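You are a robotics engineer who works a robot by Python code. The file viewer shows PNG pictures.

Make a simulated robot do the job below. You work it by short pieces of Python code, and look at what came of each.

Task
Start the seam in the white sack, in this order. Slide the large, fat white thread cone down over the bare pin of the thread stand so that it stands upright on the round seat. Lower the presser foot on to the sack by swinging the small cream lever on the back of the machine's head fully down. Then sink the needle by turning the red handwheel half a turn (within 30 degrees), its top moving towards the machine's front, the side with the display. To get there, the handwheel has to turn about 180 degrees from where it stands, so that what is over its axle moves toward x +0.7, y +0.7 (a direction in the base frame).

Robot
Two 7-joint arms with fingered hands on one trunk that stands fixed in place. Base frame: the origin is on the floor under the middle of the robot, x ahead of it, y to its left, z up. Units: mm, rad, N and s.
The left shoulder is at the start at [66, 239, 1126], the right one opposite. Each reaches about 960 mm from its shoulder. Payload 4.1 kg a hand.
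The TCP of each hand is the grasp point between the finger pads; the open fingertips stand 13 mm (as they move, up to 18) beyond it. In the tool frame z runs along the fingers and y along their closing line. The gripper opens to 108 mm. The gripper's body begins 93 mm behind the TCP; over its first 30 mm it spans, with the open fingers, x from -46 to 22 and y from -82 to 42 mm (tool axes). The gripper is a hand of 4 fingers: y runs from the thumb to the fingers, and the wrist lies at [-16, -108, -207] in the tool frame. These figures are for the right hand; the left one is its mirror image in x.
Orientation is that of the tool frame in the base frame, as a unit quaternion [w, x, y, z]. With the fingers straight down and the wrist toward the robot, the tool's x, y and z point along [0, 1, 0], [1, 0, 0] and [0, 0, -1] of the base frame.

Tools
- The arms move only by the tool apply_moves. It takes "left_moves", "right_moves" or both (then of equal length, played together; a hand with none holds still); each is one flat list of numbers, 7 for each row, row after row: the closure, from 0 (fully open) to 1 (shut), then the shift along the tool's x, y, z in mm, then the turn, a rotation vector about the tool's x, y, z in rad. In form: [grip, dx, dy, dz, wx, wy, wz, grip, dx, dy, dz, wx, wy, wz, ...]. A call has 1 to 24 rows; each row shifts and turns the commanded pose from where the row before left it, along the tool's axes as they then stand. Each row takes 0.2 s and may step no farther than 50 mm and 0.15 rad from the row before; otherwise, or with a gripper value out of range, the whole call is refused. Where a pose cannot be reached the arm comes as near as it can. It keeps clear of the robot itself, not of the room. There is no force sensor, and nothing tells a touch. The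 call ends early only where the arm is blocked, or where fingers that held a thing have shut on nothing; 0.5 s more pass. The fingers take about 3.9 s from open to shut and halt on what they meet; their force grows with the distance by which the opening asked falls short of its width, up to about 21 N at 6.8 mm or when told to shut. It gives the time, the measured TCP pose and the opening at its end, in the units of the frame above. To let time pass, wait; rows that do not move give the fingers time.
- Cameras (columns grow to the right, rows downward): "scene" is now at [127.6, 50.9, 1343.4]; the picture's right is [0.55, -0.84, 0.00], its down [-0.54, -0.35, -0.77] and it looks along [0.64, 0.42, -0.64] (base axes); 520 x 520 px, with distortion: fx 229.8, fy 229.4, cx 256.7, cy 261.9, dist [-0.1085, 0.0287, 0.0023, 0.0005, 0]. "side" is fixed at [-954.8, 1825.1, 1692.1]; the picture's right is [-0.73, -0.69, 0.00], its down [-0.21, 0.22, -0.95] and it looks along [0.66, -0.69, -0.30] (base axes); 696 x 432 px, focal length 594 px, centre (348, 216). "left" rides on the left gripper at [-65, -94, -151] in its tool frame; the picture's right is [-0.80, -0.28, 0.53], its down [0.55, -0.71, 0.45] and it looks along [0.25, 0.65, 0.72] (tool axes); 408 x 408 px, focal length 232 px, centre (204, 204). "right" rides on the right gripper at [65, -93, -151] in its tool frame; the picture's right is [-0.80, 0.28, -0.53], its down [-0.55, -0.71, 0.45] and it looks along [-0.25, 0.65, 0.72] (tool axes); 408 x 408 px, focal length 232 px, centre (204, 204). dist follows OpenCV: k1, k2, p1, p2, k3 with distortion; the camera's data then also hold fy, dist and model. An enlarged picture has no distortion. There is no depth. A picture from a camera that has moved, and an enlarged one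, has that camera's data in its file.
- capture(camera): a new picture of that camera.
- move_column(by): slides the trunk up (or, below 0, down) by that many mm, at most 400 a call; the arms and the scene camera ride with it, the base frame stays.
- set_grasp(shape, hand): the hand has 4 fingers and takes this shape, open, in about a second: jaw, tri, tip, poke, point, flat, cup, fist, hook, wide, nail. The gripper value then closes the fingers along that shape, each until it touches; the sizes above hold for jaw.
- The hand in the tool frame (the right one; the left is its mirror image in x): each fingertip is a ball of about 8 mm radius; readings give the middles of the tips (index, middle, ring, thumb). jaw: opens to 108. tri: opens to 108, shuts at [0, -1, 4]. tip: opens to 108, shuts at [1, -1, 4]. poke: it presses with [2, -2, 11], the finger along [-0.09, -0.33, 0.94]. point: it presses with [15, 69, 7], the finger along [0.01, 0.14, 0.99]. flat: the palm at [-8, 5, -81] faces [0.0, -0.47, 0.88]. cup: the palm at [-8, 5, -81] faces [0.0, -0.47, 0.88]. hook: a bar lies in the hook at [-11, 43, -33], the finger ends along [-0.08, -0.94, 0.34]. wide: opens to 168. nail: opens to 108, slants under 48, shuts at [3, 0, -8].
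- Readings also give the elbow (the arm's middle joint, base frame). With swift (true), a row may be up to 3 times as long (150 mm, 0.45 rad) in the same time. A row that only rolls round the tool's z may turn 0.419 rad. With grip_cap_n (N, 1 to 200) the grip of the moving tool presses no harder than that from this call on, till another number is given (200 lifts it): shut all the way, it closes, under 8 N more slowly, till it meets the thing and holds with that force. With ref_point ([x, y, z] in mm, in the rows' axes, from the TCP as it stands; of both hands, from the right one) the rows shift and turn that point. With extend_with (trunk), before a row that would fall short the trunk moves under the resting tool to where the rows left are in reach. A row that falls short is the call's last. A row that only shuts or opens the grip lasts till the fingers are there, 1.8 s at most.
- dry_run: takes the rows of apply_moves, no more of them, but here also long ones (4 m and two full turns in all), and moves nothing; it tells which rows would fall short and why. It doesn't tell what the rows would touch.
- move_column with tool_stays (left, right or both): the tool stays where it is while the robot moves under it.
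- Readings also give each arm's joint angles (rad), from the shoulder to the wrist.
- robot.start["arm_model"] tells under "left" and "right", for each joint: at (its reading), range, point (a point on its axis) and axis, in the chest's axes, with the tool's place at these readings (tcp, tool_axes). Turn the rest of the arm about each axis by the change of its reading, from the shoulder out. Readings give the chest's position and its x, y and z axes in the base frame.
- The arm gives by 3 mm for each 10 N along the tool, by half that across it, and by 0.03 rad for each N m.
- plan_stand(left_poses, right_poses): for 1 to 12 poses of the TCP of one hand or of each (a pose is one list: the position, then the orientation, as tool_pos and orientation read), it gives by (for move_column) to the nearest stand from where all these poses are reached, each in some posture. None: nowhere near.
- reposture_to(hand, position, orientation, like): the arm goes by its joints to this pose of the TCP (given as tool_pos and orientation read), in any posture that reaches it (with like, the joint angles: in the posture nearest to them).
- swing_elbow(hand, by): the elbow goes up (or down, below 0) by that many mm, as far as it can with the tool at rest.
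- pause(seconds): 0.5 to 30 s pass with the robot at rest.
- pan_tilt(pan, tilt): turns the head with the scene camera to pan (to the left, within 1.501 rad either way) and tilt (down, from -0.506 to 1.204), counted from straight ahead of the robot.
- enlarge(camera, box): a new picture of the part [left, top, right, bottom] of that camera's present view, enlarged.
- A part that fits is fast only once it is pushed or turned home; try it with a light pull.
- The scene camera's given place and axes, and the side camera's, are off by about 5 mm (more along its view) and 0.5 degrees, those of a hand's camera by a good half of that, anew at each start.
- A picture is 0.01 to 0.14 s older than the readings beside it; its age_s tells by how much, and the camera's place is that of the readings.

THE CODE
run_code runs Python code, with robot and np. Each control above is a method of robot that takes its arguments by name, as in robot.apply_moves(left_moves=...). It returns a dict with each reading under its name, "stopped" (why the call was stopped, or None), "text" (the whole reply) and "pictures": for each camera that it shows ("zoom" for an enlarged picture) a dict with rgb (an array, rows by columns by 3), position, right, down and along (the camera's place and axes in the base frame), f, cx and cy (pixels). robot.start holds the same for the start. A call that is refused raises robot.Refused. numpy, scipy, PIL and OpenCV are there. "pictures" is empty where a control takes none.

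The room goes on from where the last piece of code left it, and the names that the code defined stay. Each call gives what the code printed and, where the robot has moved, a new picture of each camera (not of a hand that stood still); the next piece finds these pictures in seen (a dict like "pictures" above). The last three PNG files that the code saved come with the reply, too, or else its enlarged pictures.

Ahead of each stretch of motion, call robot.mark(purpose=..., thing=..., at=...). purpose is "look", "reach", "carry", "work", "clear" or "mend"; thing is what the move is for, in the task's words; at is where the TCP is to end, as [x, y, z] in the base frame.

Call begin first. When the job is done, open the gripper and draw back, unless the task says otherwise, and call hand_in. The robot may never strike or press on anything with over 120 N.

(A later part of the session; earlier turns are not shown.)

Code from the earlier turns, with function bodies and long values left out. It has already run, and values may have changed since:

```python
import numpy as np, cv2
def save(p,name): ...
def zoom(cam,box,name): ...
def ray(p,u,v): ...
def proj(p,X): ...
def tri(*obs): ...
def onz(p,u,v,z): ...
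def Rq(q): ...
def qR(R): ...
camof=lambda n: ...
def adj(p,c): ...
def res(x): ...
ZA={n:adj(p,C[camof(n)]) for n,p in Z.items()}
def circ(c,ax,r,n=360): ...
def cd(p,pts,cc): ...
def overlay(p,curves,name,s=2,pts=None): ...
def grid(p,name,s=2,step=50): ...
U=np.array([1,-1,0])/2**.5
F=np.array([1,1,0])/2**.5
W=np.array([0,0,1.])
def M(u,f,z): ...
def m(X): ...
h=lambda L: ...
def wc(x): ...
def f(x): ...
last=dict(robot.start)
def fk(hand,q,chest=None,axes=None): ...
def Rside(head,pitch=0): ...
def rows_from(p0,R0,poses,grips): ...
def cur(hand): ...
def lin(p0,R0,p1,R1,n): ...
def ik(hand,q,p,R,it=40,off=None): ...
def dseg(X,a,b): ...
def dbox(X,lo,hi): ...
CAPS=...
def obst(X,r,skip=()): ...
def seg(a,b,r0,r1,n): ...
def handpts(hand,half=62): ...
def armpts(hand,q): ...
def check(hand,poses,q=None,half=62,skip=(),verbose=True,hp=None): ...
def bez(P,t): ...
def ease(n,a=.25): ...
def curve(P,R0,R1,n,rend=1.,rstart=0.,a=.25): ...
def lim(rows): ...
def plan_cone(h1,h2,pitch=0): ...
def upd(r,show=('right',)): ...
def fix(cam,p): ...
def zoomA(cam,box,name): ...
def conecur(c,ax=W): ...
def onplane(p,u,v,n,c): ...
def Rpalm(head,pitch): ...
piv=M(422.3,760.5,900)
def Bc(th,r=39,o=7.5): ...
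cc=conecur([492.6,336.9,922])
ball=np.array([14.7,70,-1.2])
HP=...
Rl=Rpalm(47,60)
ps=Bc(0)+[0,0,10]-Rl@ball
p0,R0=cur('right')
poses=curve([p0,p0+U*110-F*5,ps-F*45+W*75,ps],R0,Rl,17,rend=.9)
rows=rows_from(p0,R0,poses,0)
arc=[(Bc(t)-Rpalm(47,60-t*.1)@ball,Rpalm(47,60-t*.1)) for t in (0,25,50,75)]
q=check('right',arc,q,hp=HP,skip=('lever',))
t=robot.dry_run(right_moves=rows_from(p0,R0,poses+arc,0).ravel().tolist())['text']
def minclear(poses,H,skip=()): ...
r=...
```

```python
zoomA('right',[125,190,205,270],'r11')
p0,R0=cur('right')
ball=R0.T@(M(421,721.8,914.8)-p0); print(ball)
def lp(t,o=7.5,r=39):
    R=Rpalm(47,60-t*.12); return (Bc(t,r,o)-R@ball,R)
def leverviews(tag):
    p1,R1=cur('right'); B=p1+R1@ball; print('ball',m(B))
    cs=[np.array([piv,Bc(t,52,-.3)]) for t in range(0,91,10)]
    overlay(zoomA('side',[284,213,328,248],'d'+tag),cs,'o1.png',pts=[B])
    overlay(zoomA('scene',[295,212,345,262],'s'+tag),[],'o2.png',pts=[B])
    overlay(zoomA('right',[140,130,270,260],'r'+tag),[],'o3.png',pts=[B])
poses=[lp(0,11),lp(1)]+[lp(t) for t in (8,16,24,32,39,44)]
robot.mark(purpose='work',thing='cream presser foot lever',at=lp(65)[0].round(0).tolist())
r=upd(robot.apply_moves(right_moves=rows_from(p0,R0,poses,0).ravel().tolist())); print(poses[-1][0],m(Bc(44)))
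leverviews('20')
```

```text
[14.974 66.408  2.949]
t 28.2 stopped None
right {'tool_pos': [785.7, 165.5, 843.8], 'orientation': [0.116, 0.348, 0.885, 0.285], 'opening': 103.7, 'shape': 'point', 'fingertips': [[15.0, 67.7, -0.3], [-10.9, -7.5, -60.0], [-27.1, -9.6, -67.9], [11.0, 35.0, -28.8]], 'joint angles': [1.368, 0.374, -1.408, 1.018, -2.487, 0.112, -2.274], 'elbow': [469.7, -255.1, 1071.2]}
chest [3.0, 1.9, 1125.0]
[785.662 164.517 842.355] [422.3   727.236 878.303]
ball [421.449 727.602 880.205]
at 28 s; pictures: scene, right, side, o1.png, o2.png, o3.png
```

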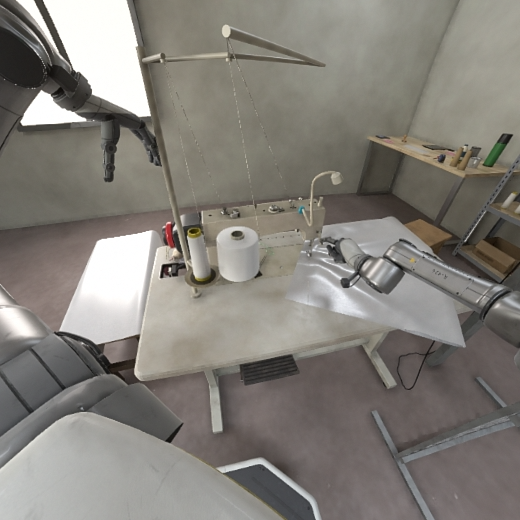

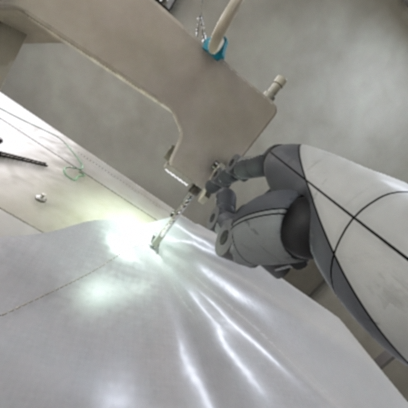

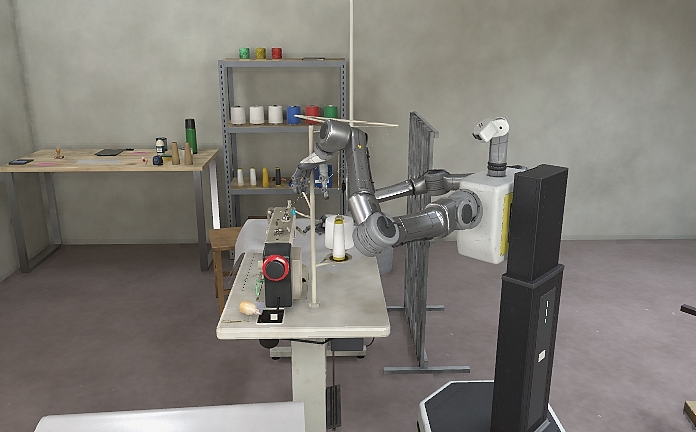

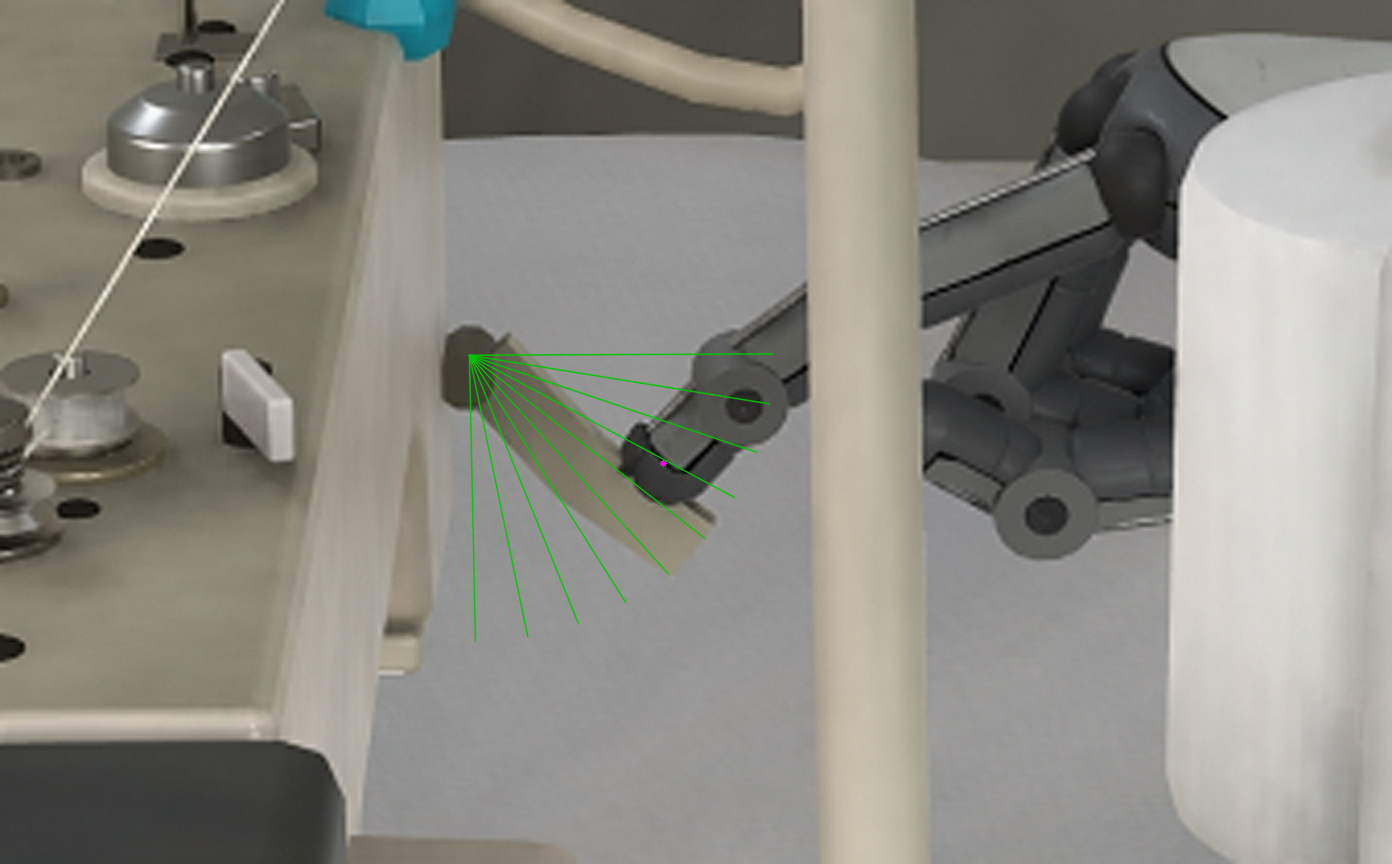

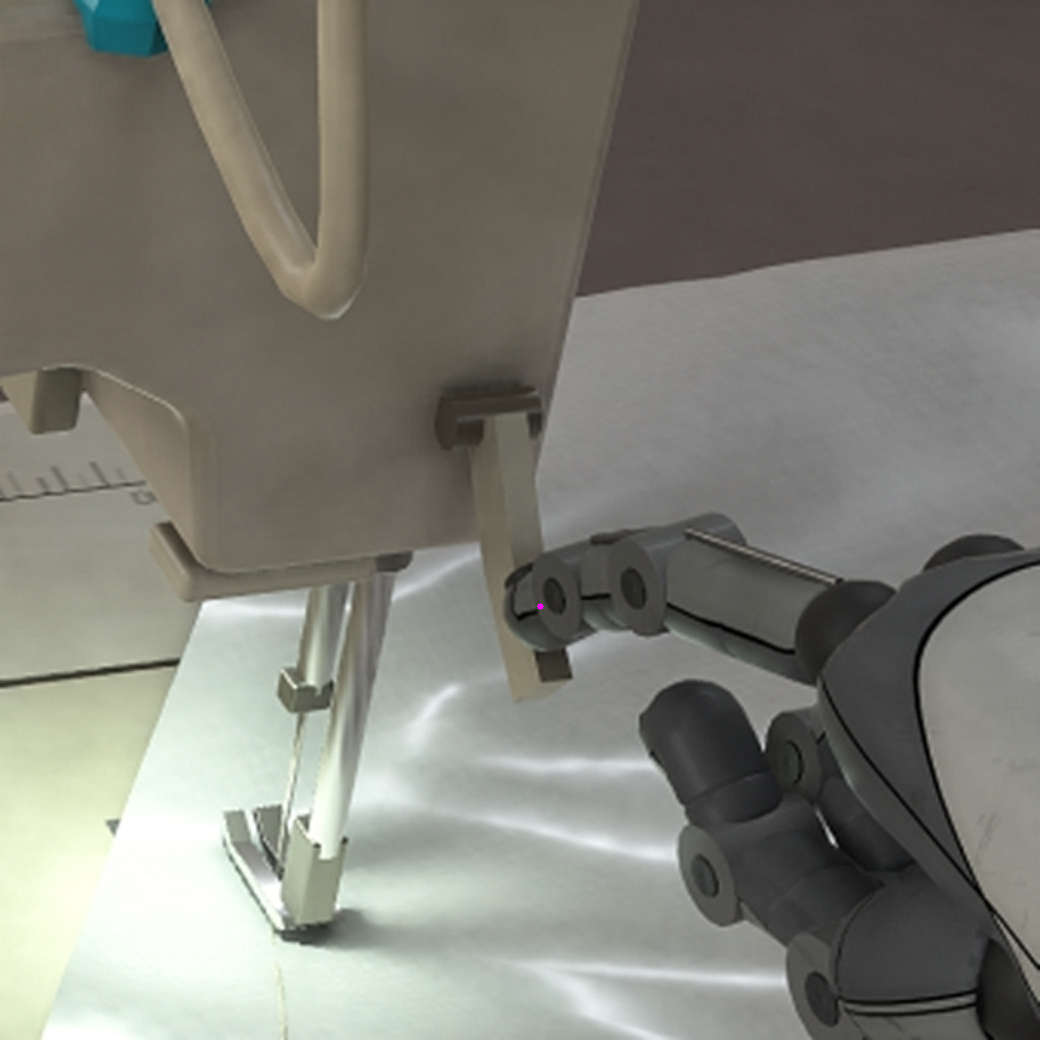

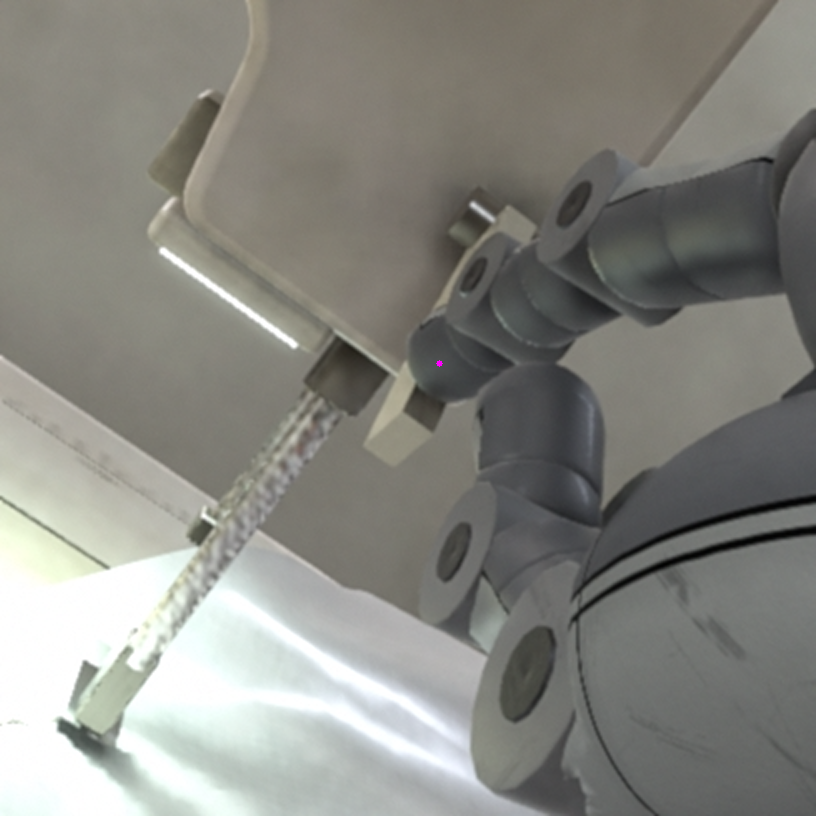

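```python
p0,R0=cur('right')
poses=[lp(t) for t in (48,55,62,67)]
r=upd(robot.apply_moves(right_moves=rows_from(p0,R0,poses,0).ravel().tolist())); print(poses[-1][0],m(Bc(67)))
leverviews('21')
```

```text
t 29.7 stopped None
right {'tool_pos': [795.3, 171.6, 826.6], 'orientation': [0.117, 0.347, 0.879, 0.304], 'opening': 103.7, 'shape': 'point', 'fingertips': [[14.4, 64.1, 1.6], [-10.9, -7.5, -60.0], [-27.1, -9.6, -67.9], [11.0, 35.0, -28.8]], 'joint angles': [1.326, 0.319, -1.379, 0.918, -2.522, 0.038, -2.29], 'elbow': [464.1, -240.5, 1050.2]}
chest [3.2, 1.8, 1125.0]
[794.751 173.695 828.432] [422.3   738.358 867.031]
ball [424.355 737.269 865.274]
at 30 s; pictures: scene, right, side, o1.png, o2.png, o3.png
```

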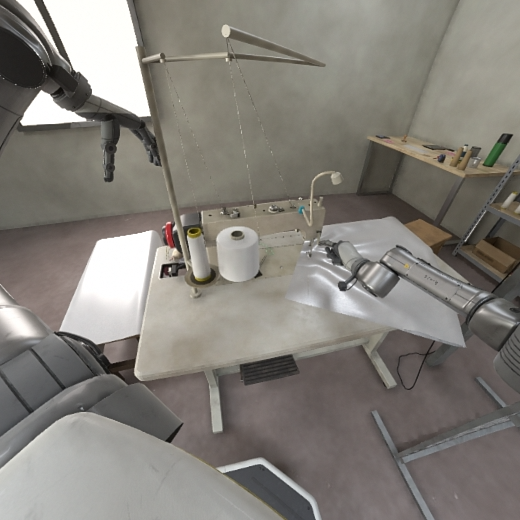

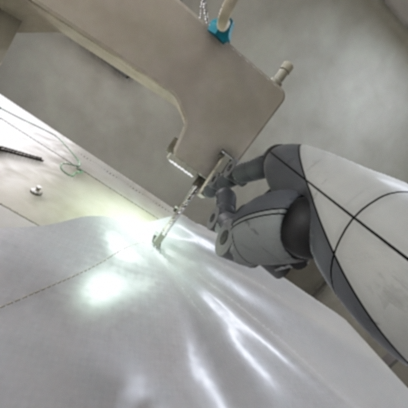

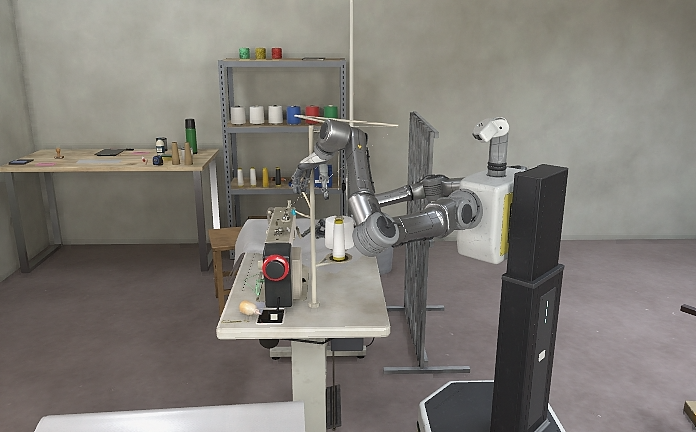

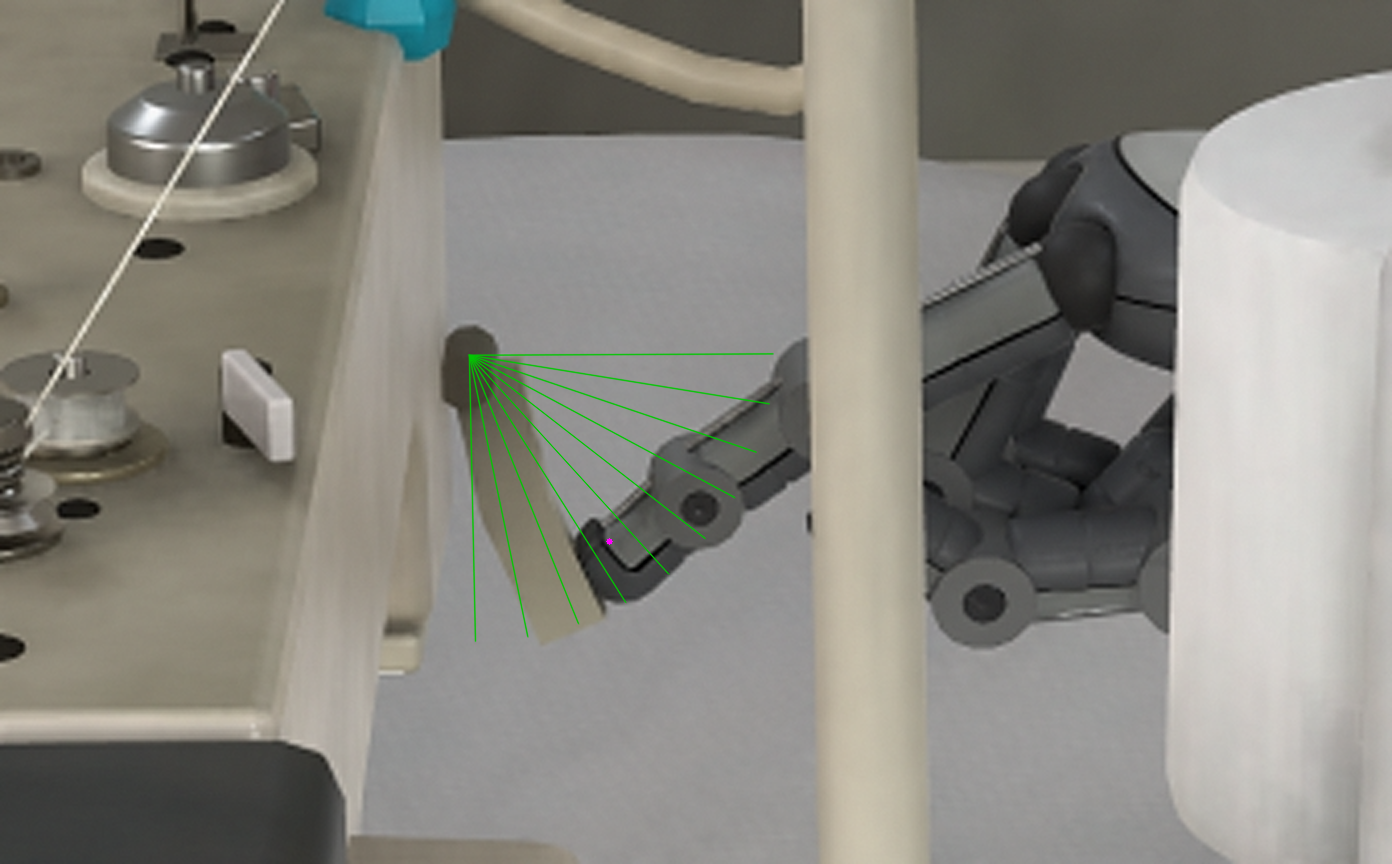

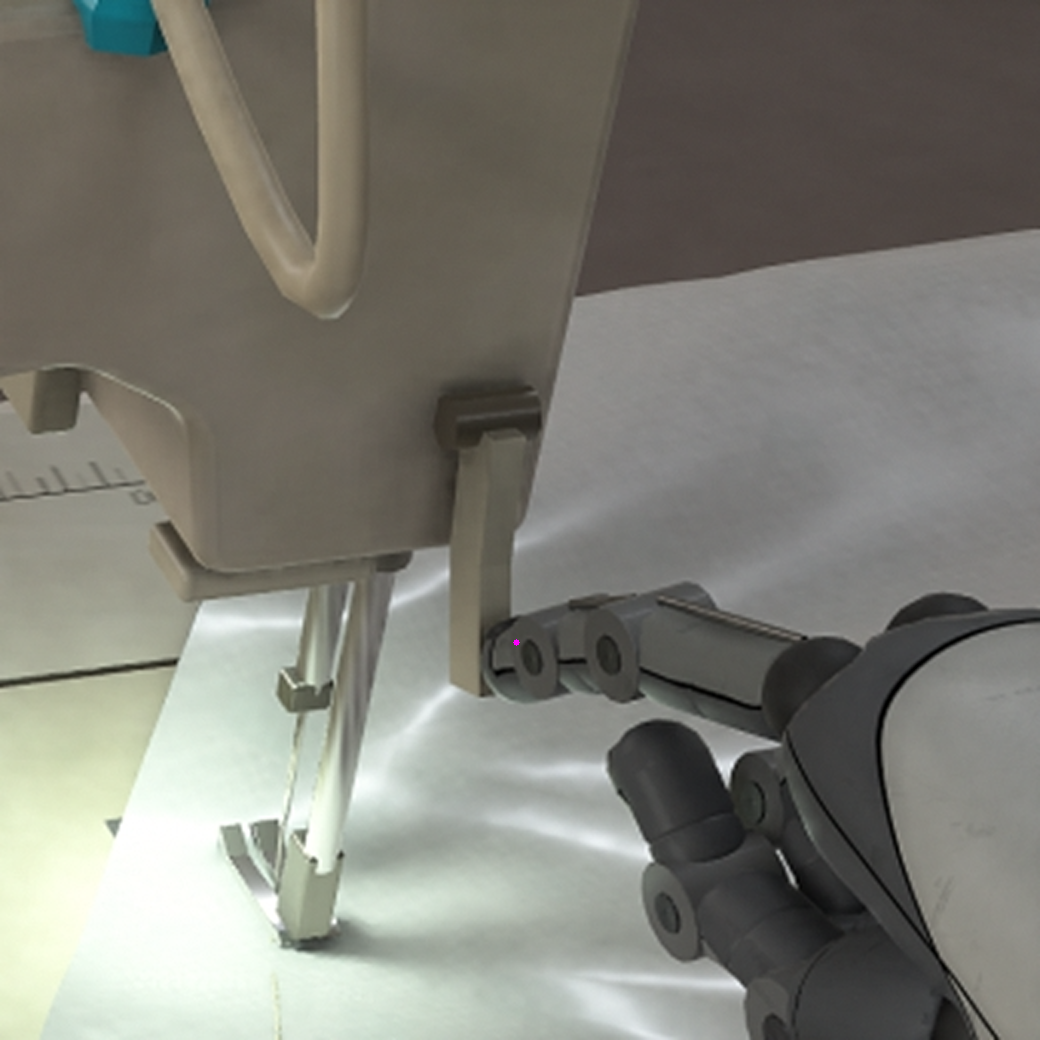

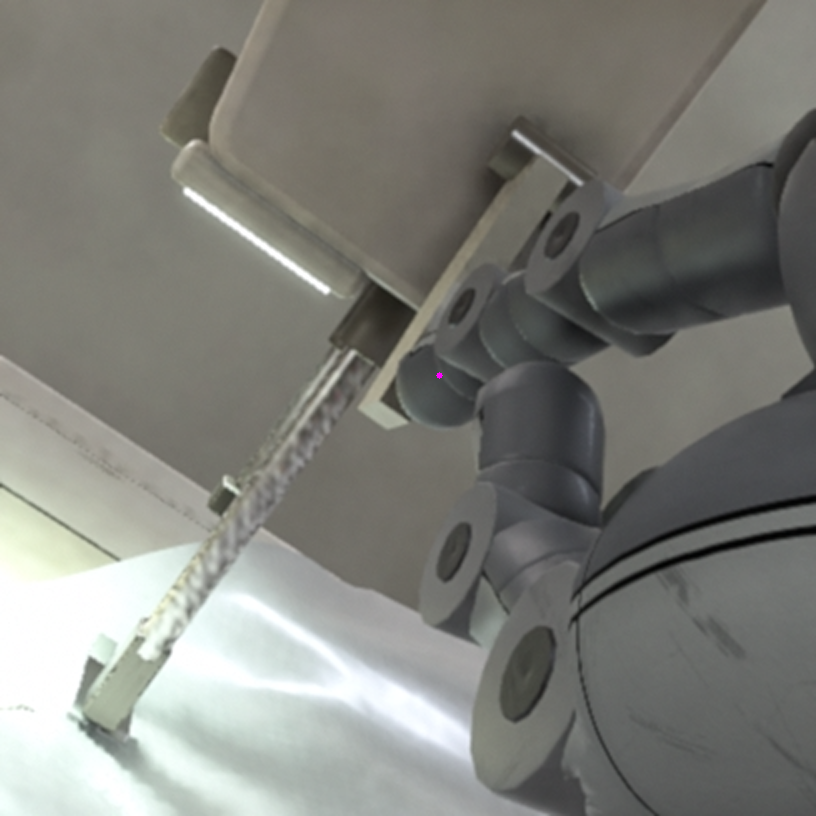

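```python
p0,R0=cur('right')
d=M(-1.2,4.5,1.0)
poses=[(p0+d*.5,R0),(p0+d,R0)]
r=upd(robot.apply_moves(right_moves=rows_from(p0,R0,poses,0).ravel().tolist())); print(poses[-1][0])
leverviews('22')
```

```text
t 30.5 stopped None
right {'tool_pos': [795.5, 174.4, 826.2], 'orientation': [0.117, 0.348, 0.879, 0.304], 'opening': 103.7, 'shape': 'point', 'fingertips': [[14.3, 65.0, -0.5], [-10.9, -7.5, -60.0], [-27.1, -9.6, -67.9], [11.0, 35.0, -28.8]], 'joint angles': [1.332, 0.309, -1.382, 0.902, -2.522, 0.037, -2.285], 'elbow': [467.1, -233.4, 1053.3]}
chest [3.2, 1.4, 1125.0]
[797.633 175.631 827.6  ]
ball [422.634 739.429 864.87 ]
at 31 s; pictures: scene, right, side, o1.png, o2.png, o3.png
```

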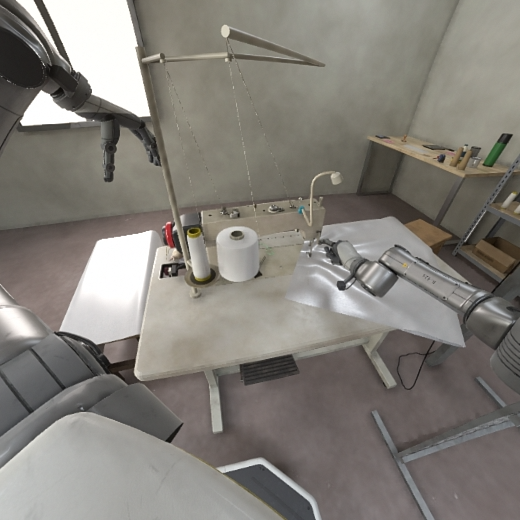

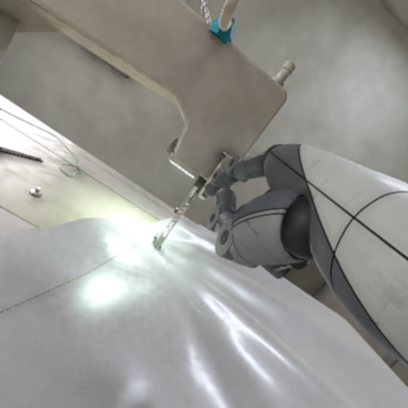

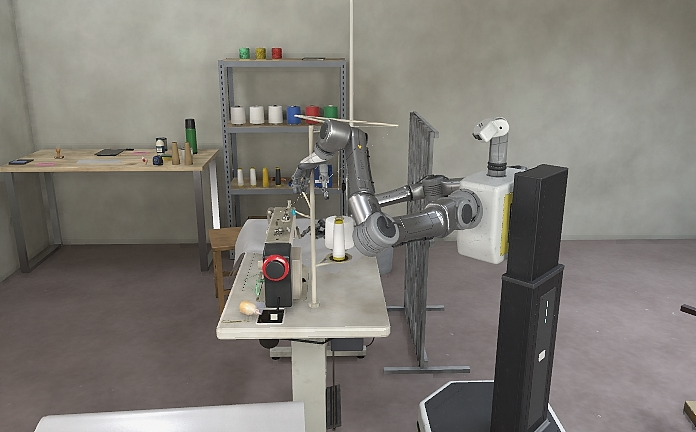

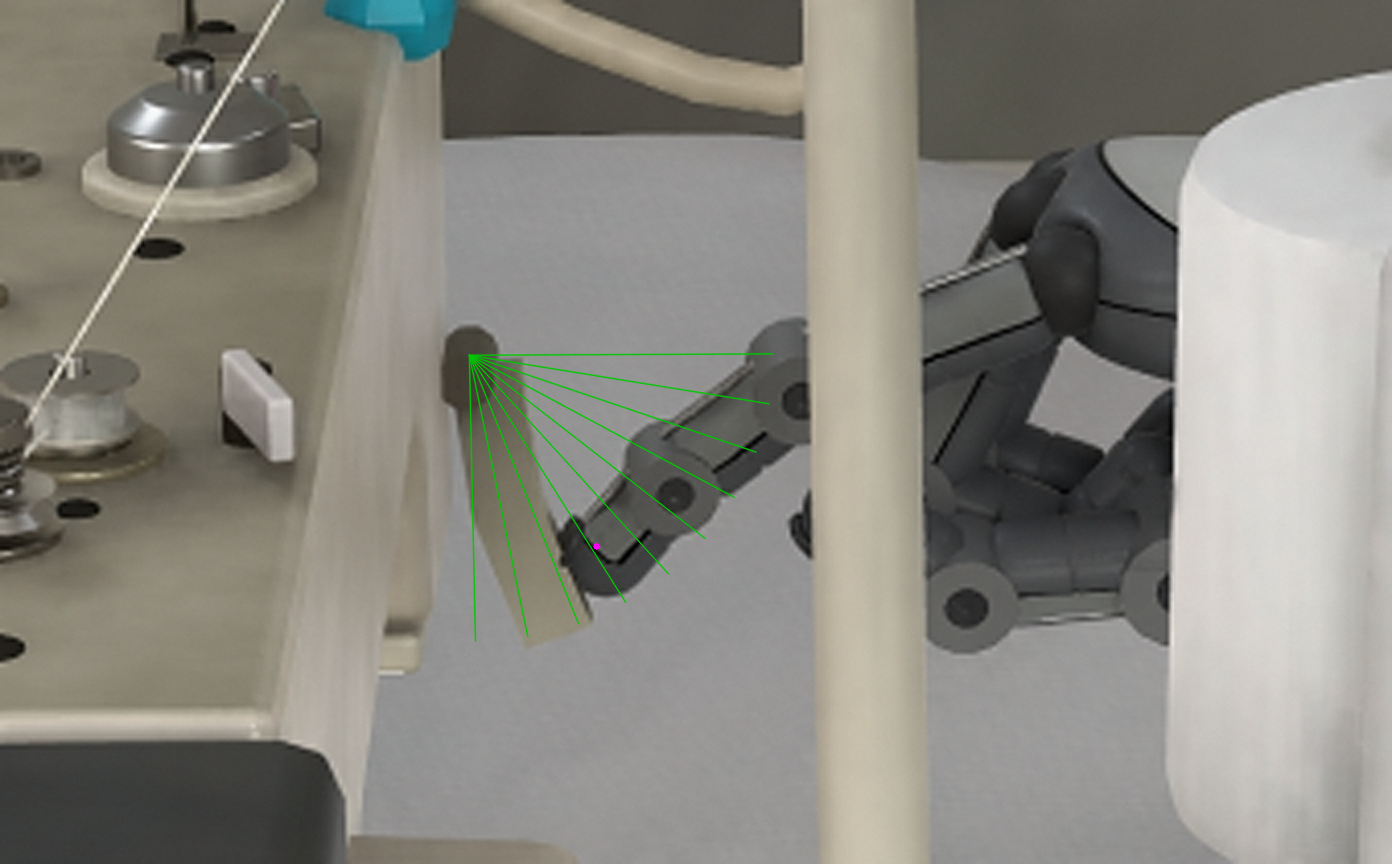

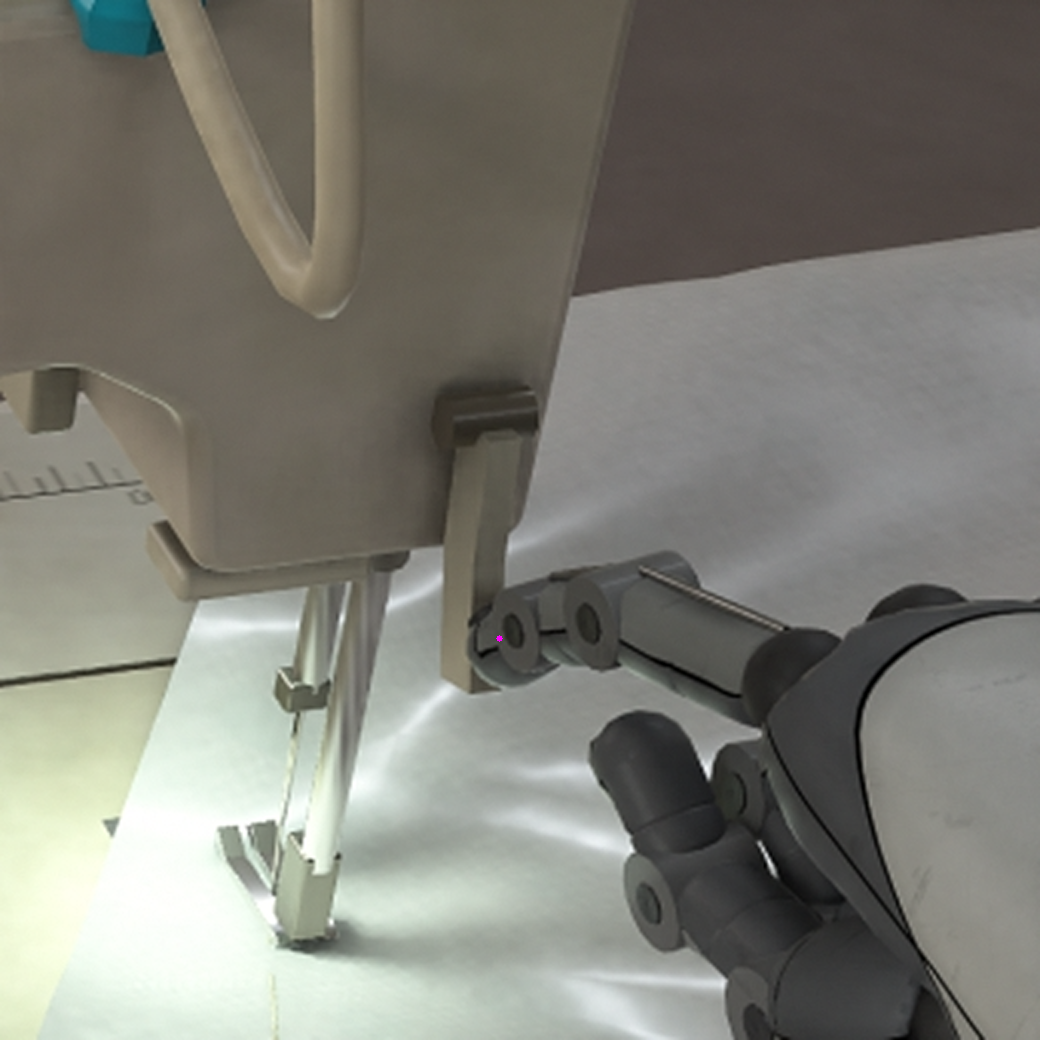

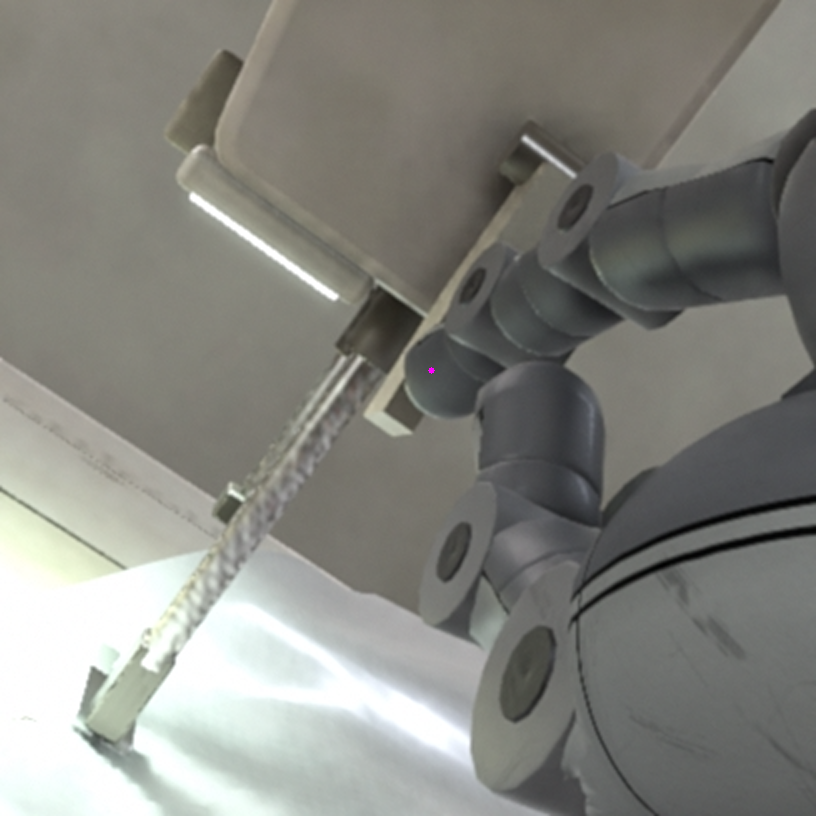

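```python
def lang(name,a,b):
    X=m(onplane(ZA[name],a/2,b/2,U,419.3)); return np.degrees(np.arctan2(900-X[2],760.5-X[1]))-13.4
print(lang('d20',672,576),lang('d21',541,644),lang('d22',527,647))
p0,R0=cur('right')
d=M(0,3.5,0)
poses=[(p0+d*.5,R0),(p0+d,R0)]
r=upd(robot.apply_moves(right_moves=rows_from(p0,R0,poses,0).ravel().tolist())); print(poses[-1][0])
leverviews('23')
```

```text
35.75041563599063 64.39146581975287 67.08836174662825
t 31.4 stopped None
right {'tool_pos': [798.0, 175.0, 827.5], 'orientation': [0.118, 0.346, 0.878, 0.309], 'opening': 103.7, 'shape': 'point', 'fingertips': [[14.3, 63.0, 1.2], [-10.9, -7.5, -60.0], [-27.1, -9.6, -67.9], [11.0, 35.0, -28.8]], 'joint angles': [1.335, 0.302, -1.388, 0.883, -2.522, 0.017, -2.281], 'elbow': [464.5, -229.4, 1053.0]}
chest [2.5, 1.0, 1125.1]
[797.975 176.875 826.2  ]
ball [423.84  741.154 866.751]
at 31 s; pictures: scene, side, o1.png, o2.png, o3.png
```

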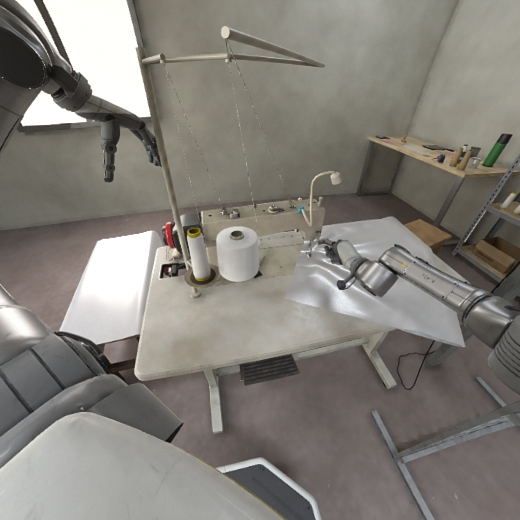

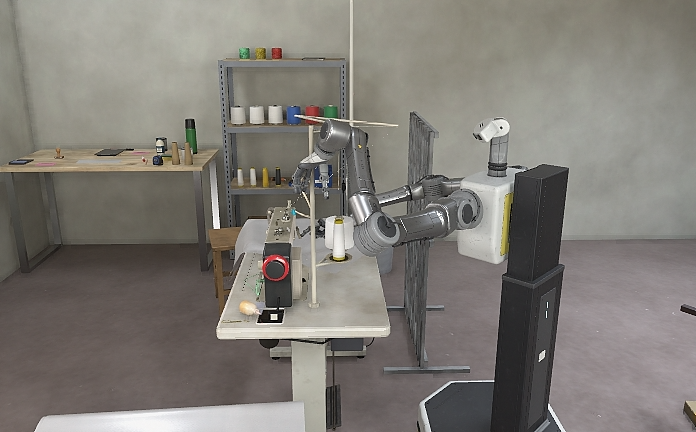

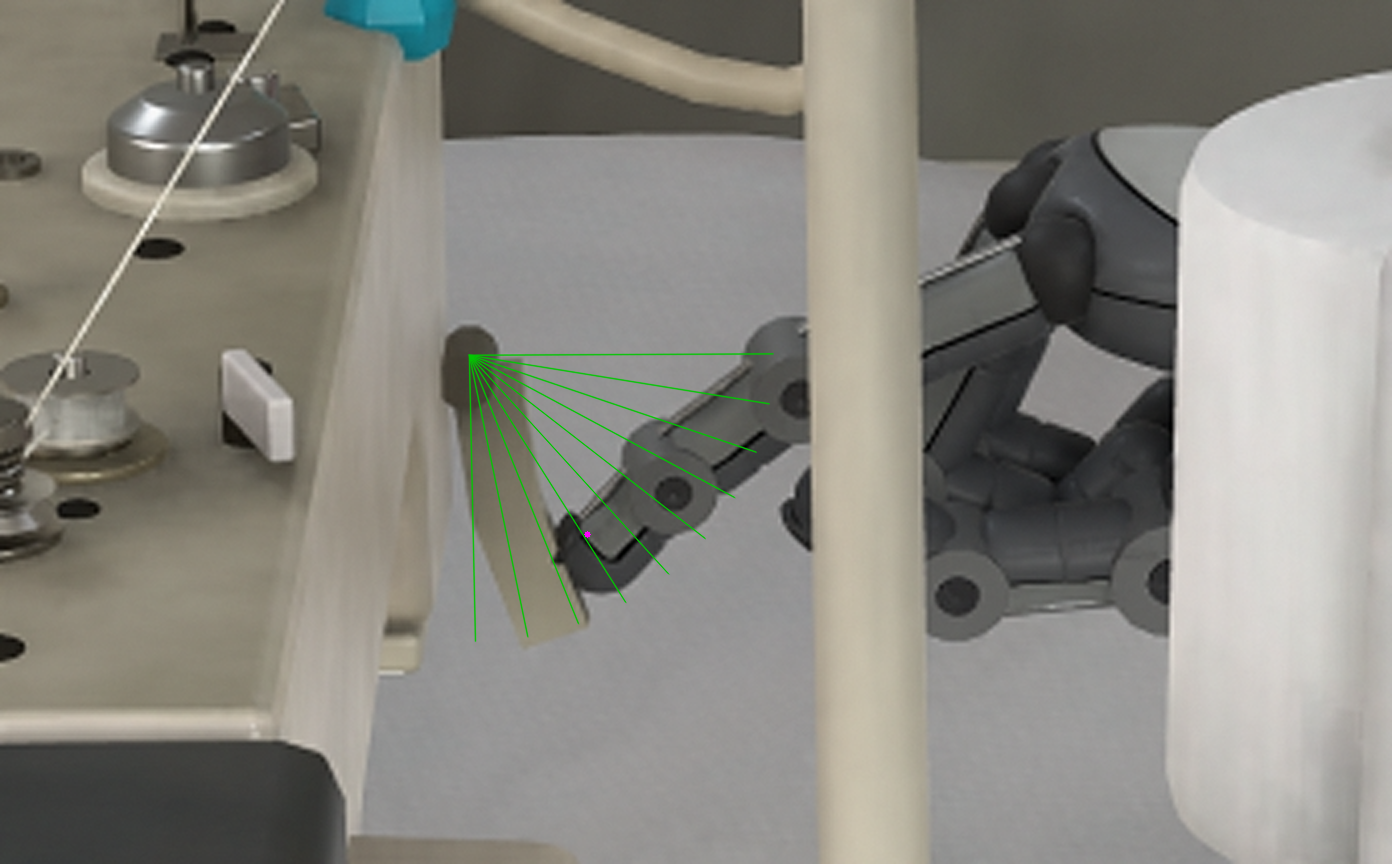

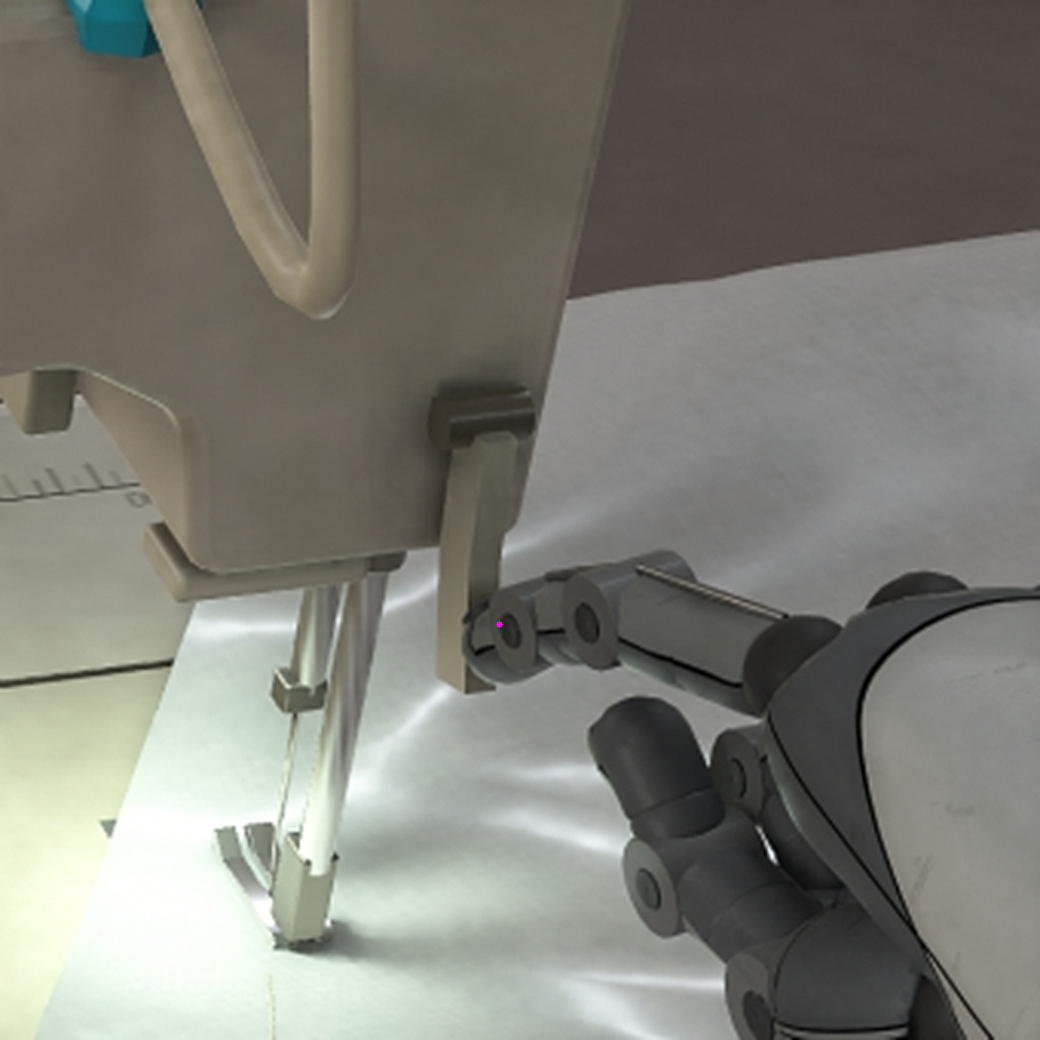

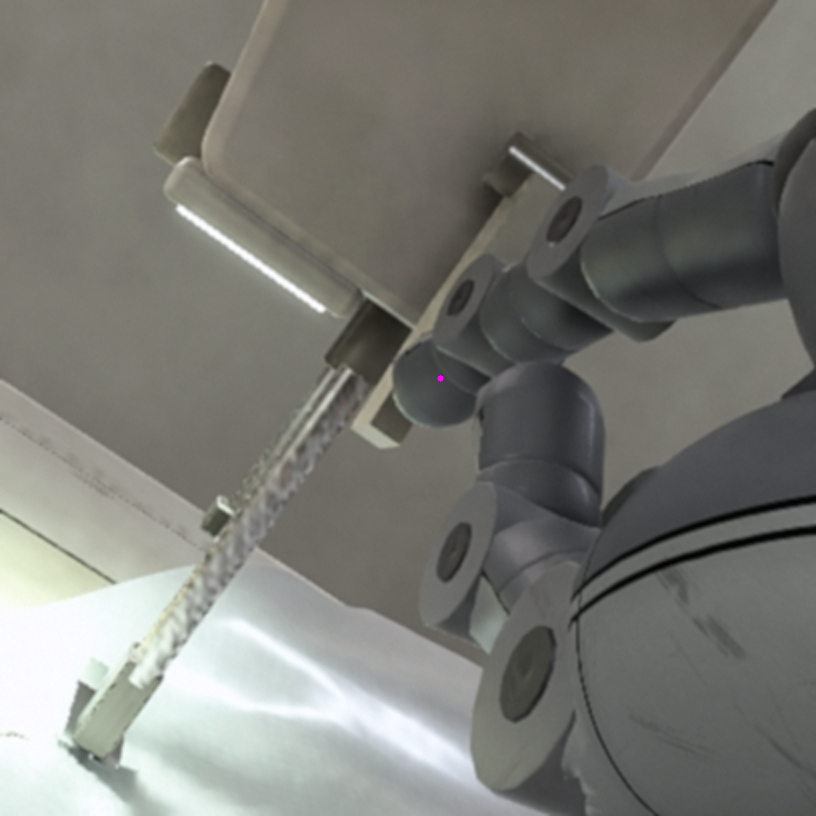

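```python
p0,R0=cur('right')
pe=p0+M(25,-105,65)
poses=curve([p0,p0+M(0,-40,14),pe],R0,R0,7,a=.35)
robot.mark(purpose='clear',thing='cream presser foot lever',at=pe.round(0).tolist())
print(minclear(poses,HP,('lever',)))
rows=rows_from(p0,R0,poses,0); t=robot.dry_run(right_moves=rows.ravel().tolist())['text'];print(t)
if t.startswith('every'):
    r=upd(robot.apply_moves(right_moves=rows.ravel().tolist()),('right','left'))
cs=[np.array([piv,Bc(t,52,-.3)]) for t in range(0,91,10)]
overlay(zoomA('side',[284,213,328,248],'d24'),cs,'o1.png')
grid(zoomA('scene',[295,212,345,262],'s24'),'o2.png')
pr=fix('right',robot.capture(camera='right')['pictures']['right']); c=proj(pr,M(420,800,815))[0]; NB=[int(c[0]-38),int(c[1]-38),int(c[0]+38),int(c[1]+38)]; print(NB)
grid(zoomA('right',NB,'r24'),'o3.png')
```

```text
16.729292963797775
every row is in reach
right fingertips at the last pose, as now bent (base frame): [[767.0, 136.0, 931.0], [723.0, 50.0, 936.0], [730.0, 34.0, 941.0], [743.0, 103.0, 938.0]]
t 33.2 stopped None
right {'tool_pos': [743.3, 88.6, 891.6], 'orientation': [0.117, 0.349, 0.88, 0.302], 'opening': 103.7, 'shape': 'point', 'fingertips': [[14.4, 66.9, 0.2], [-10.9, -7.5, -60.0], [-27.1, -9.6, -67.9], [11.0, 35.0, -28.8]], 'joint angles': [1.236, 0.641, -1.206, 1.417, -2.477, 0.262, -2.395], 'elbow': [442.4, -361.6, 1063.8]}
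left {'tool_pos': [404.1, 541.7, 1190.1], 'orientation': [0.0, 0.707, 0.707, -0.002], 'opening': 107.5, 'shape': 'jaw', 'fingertips': [[-9.2, 61.2, 4.4], [9.5, 62.4, 3.8], [28.8, 61.8, -0.7], [6.8, -60.9, 1.7]], 'joint angles': [-0.18, 1.566, 1.045, 2.086, 1.712, -1.752, 0.489], 'elbow': [64.0, 624.0, 1146.8]}
chest [4.7, 2.3, 1124.7]
[109, 178, 185, 254]
at 33 s; pictures: scene, right, side, o1.png, o2.png, o3.png
```

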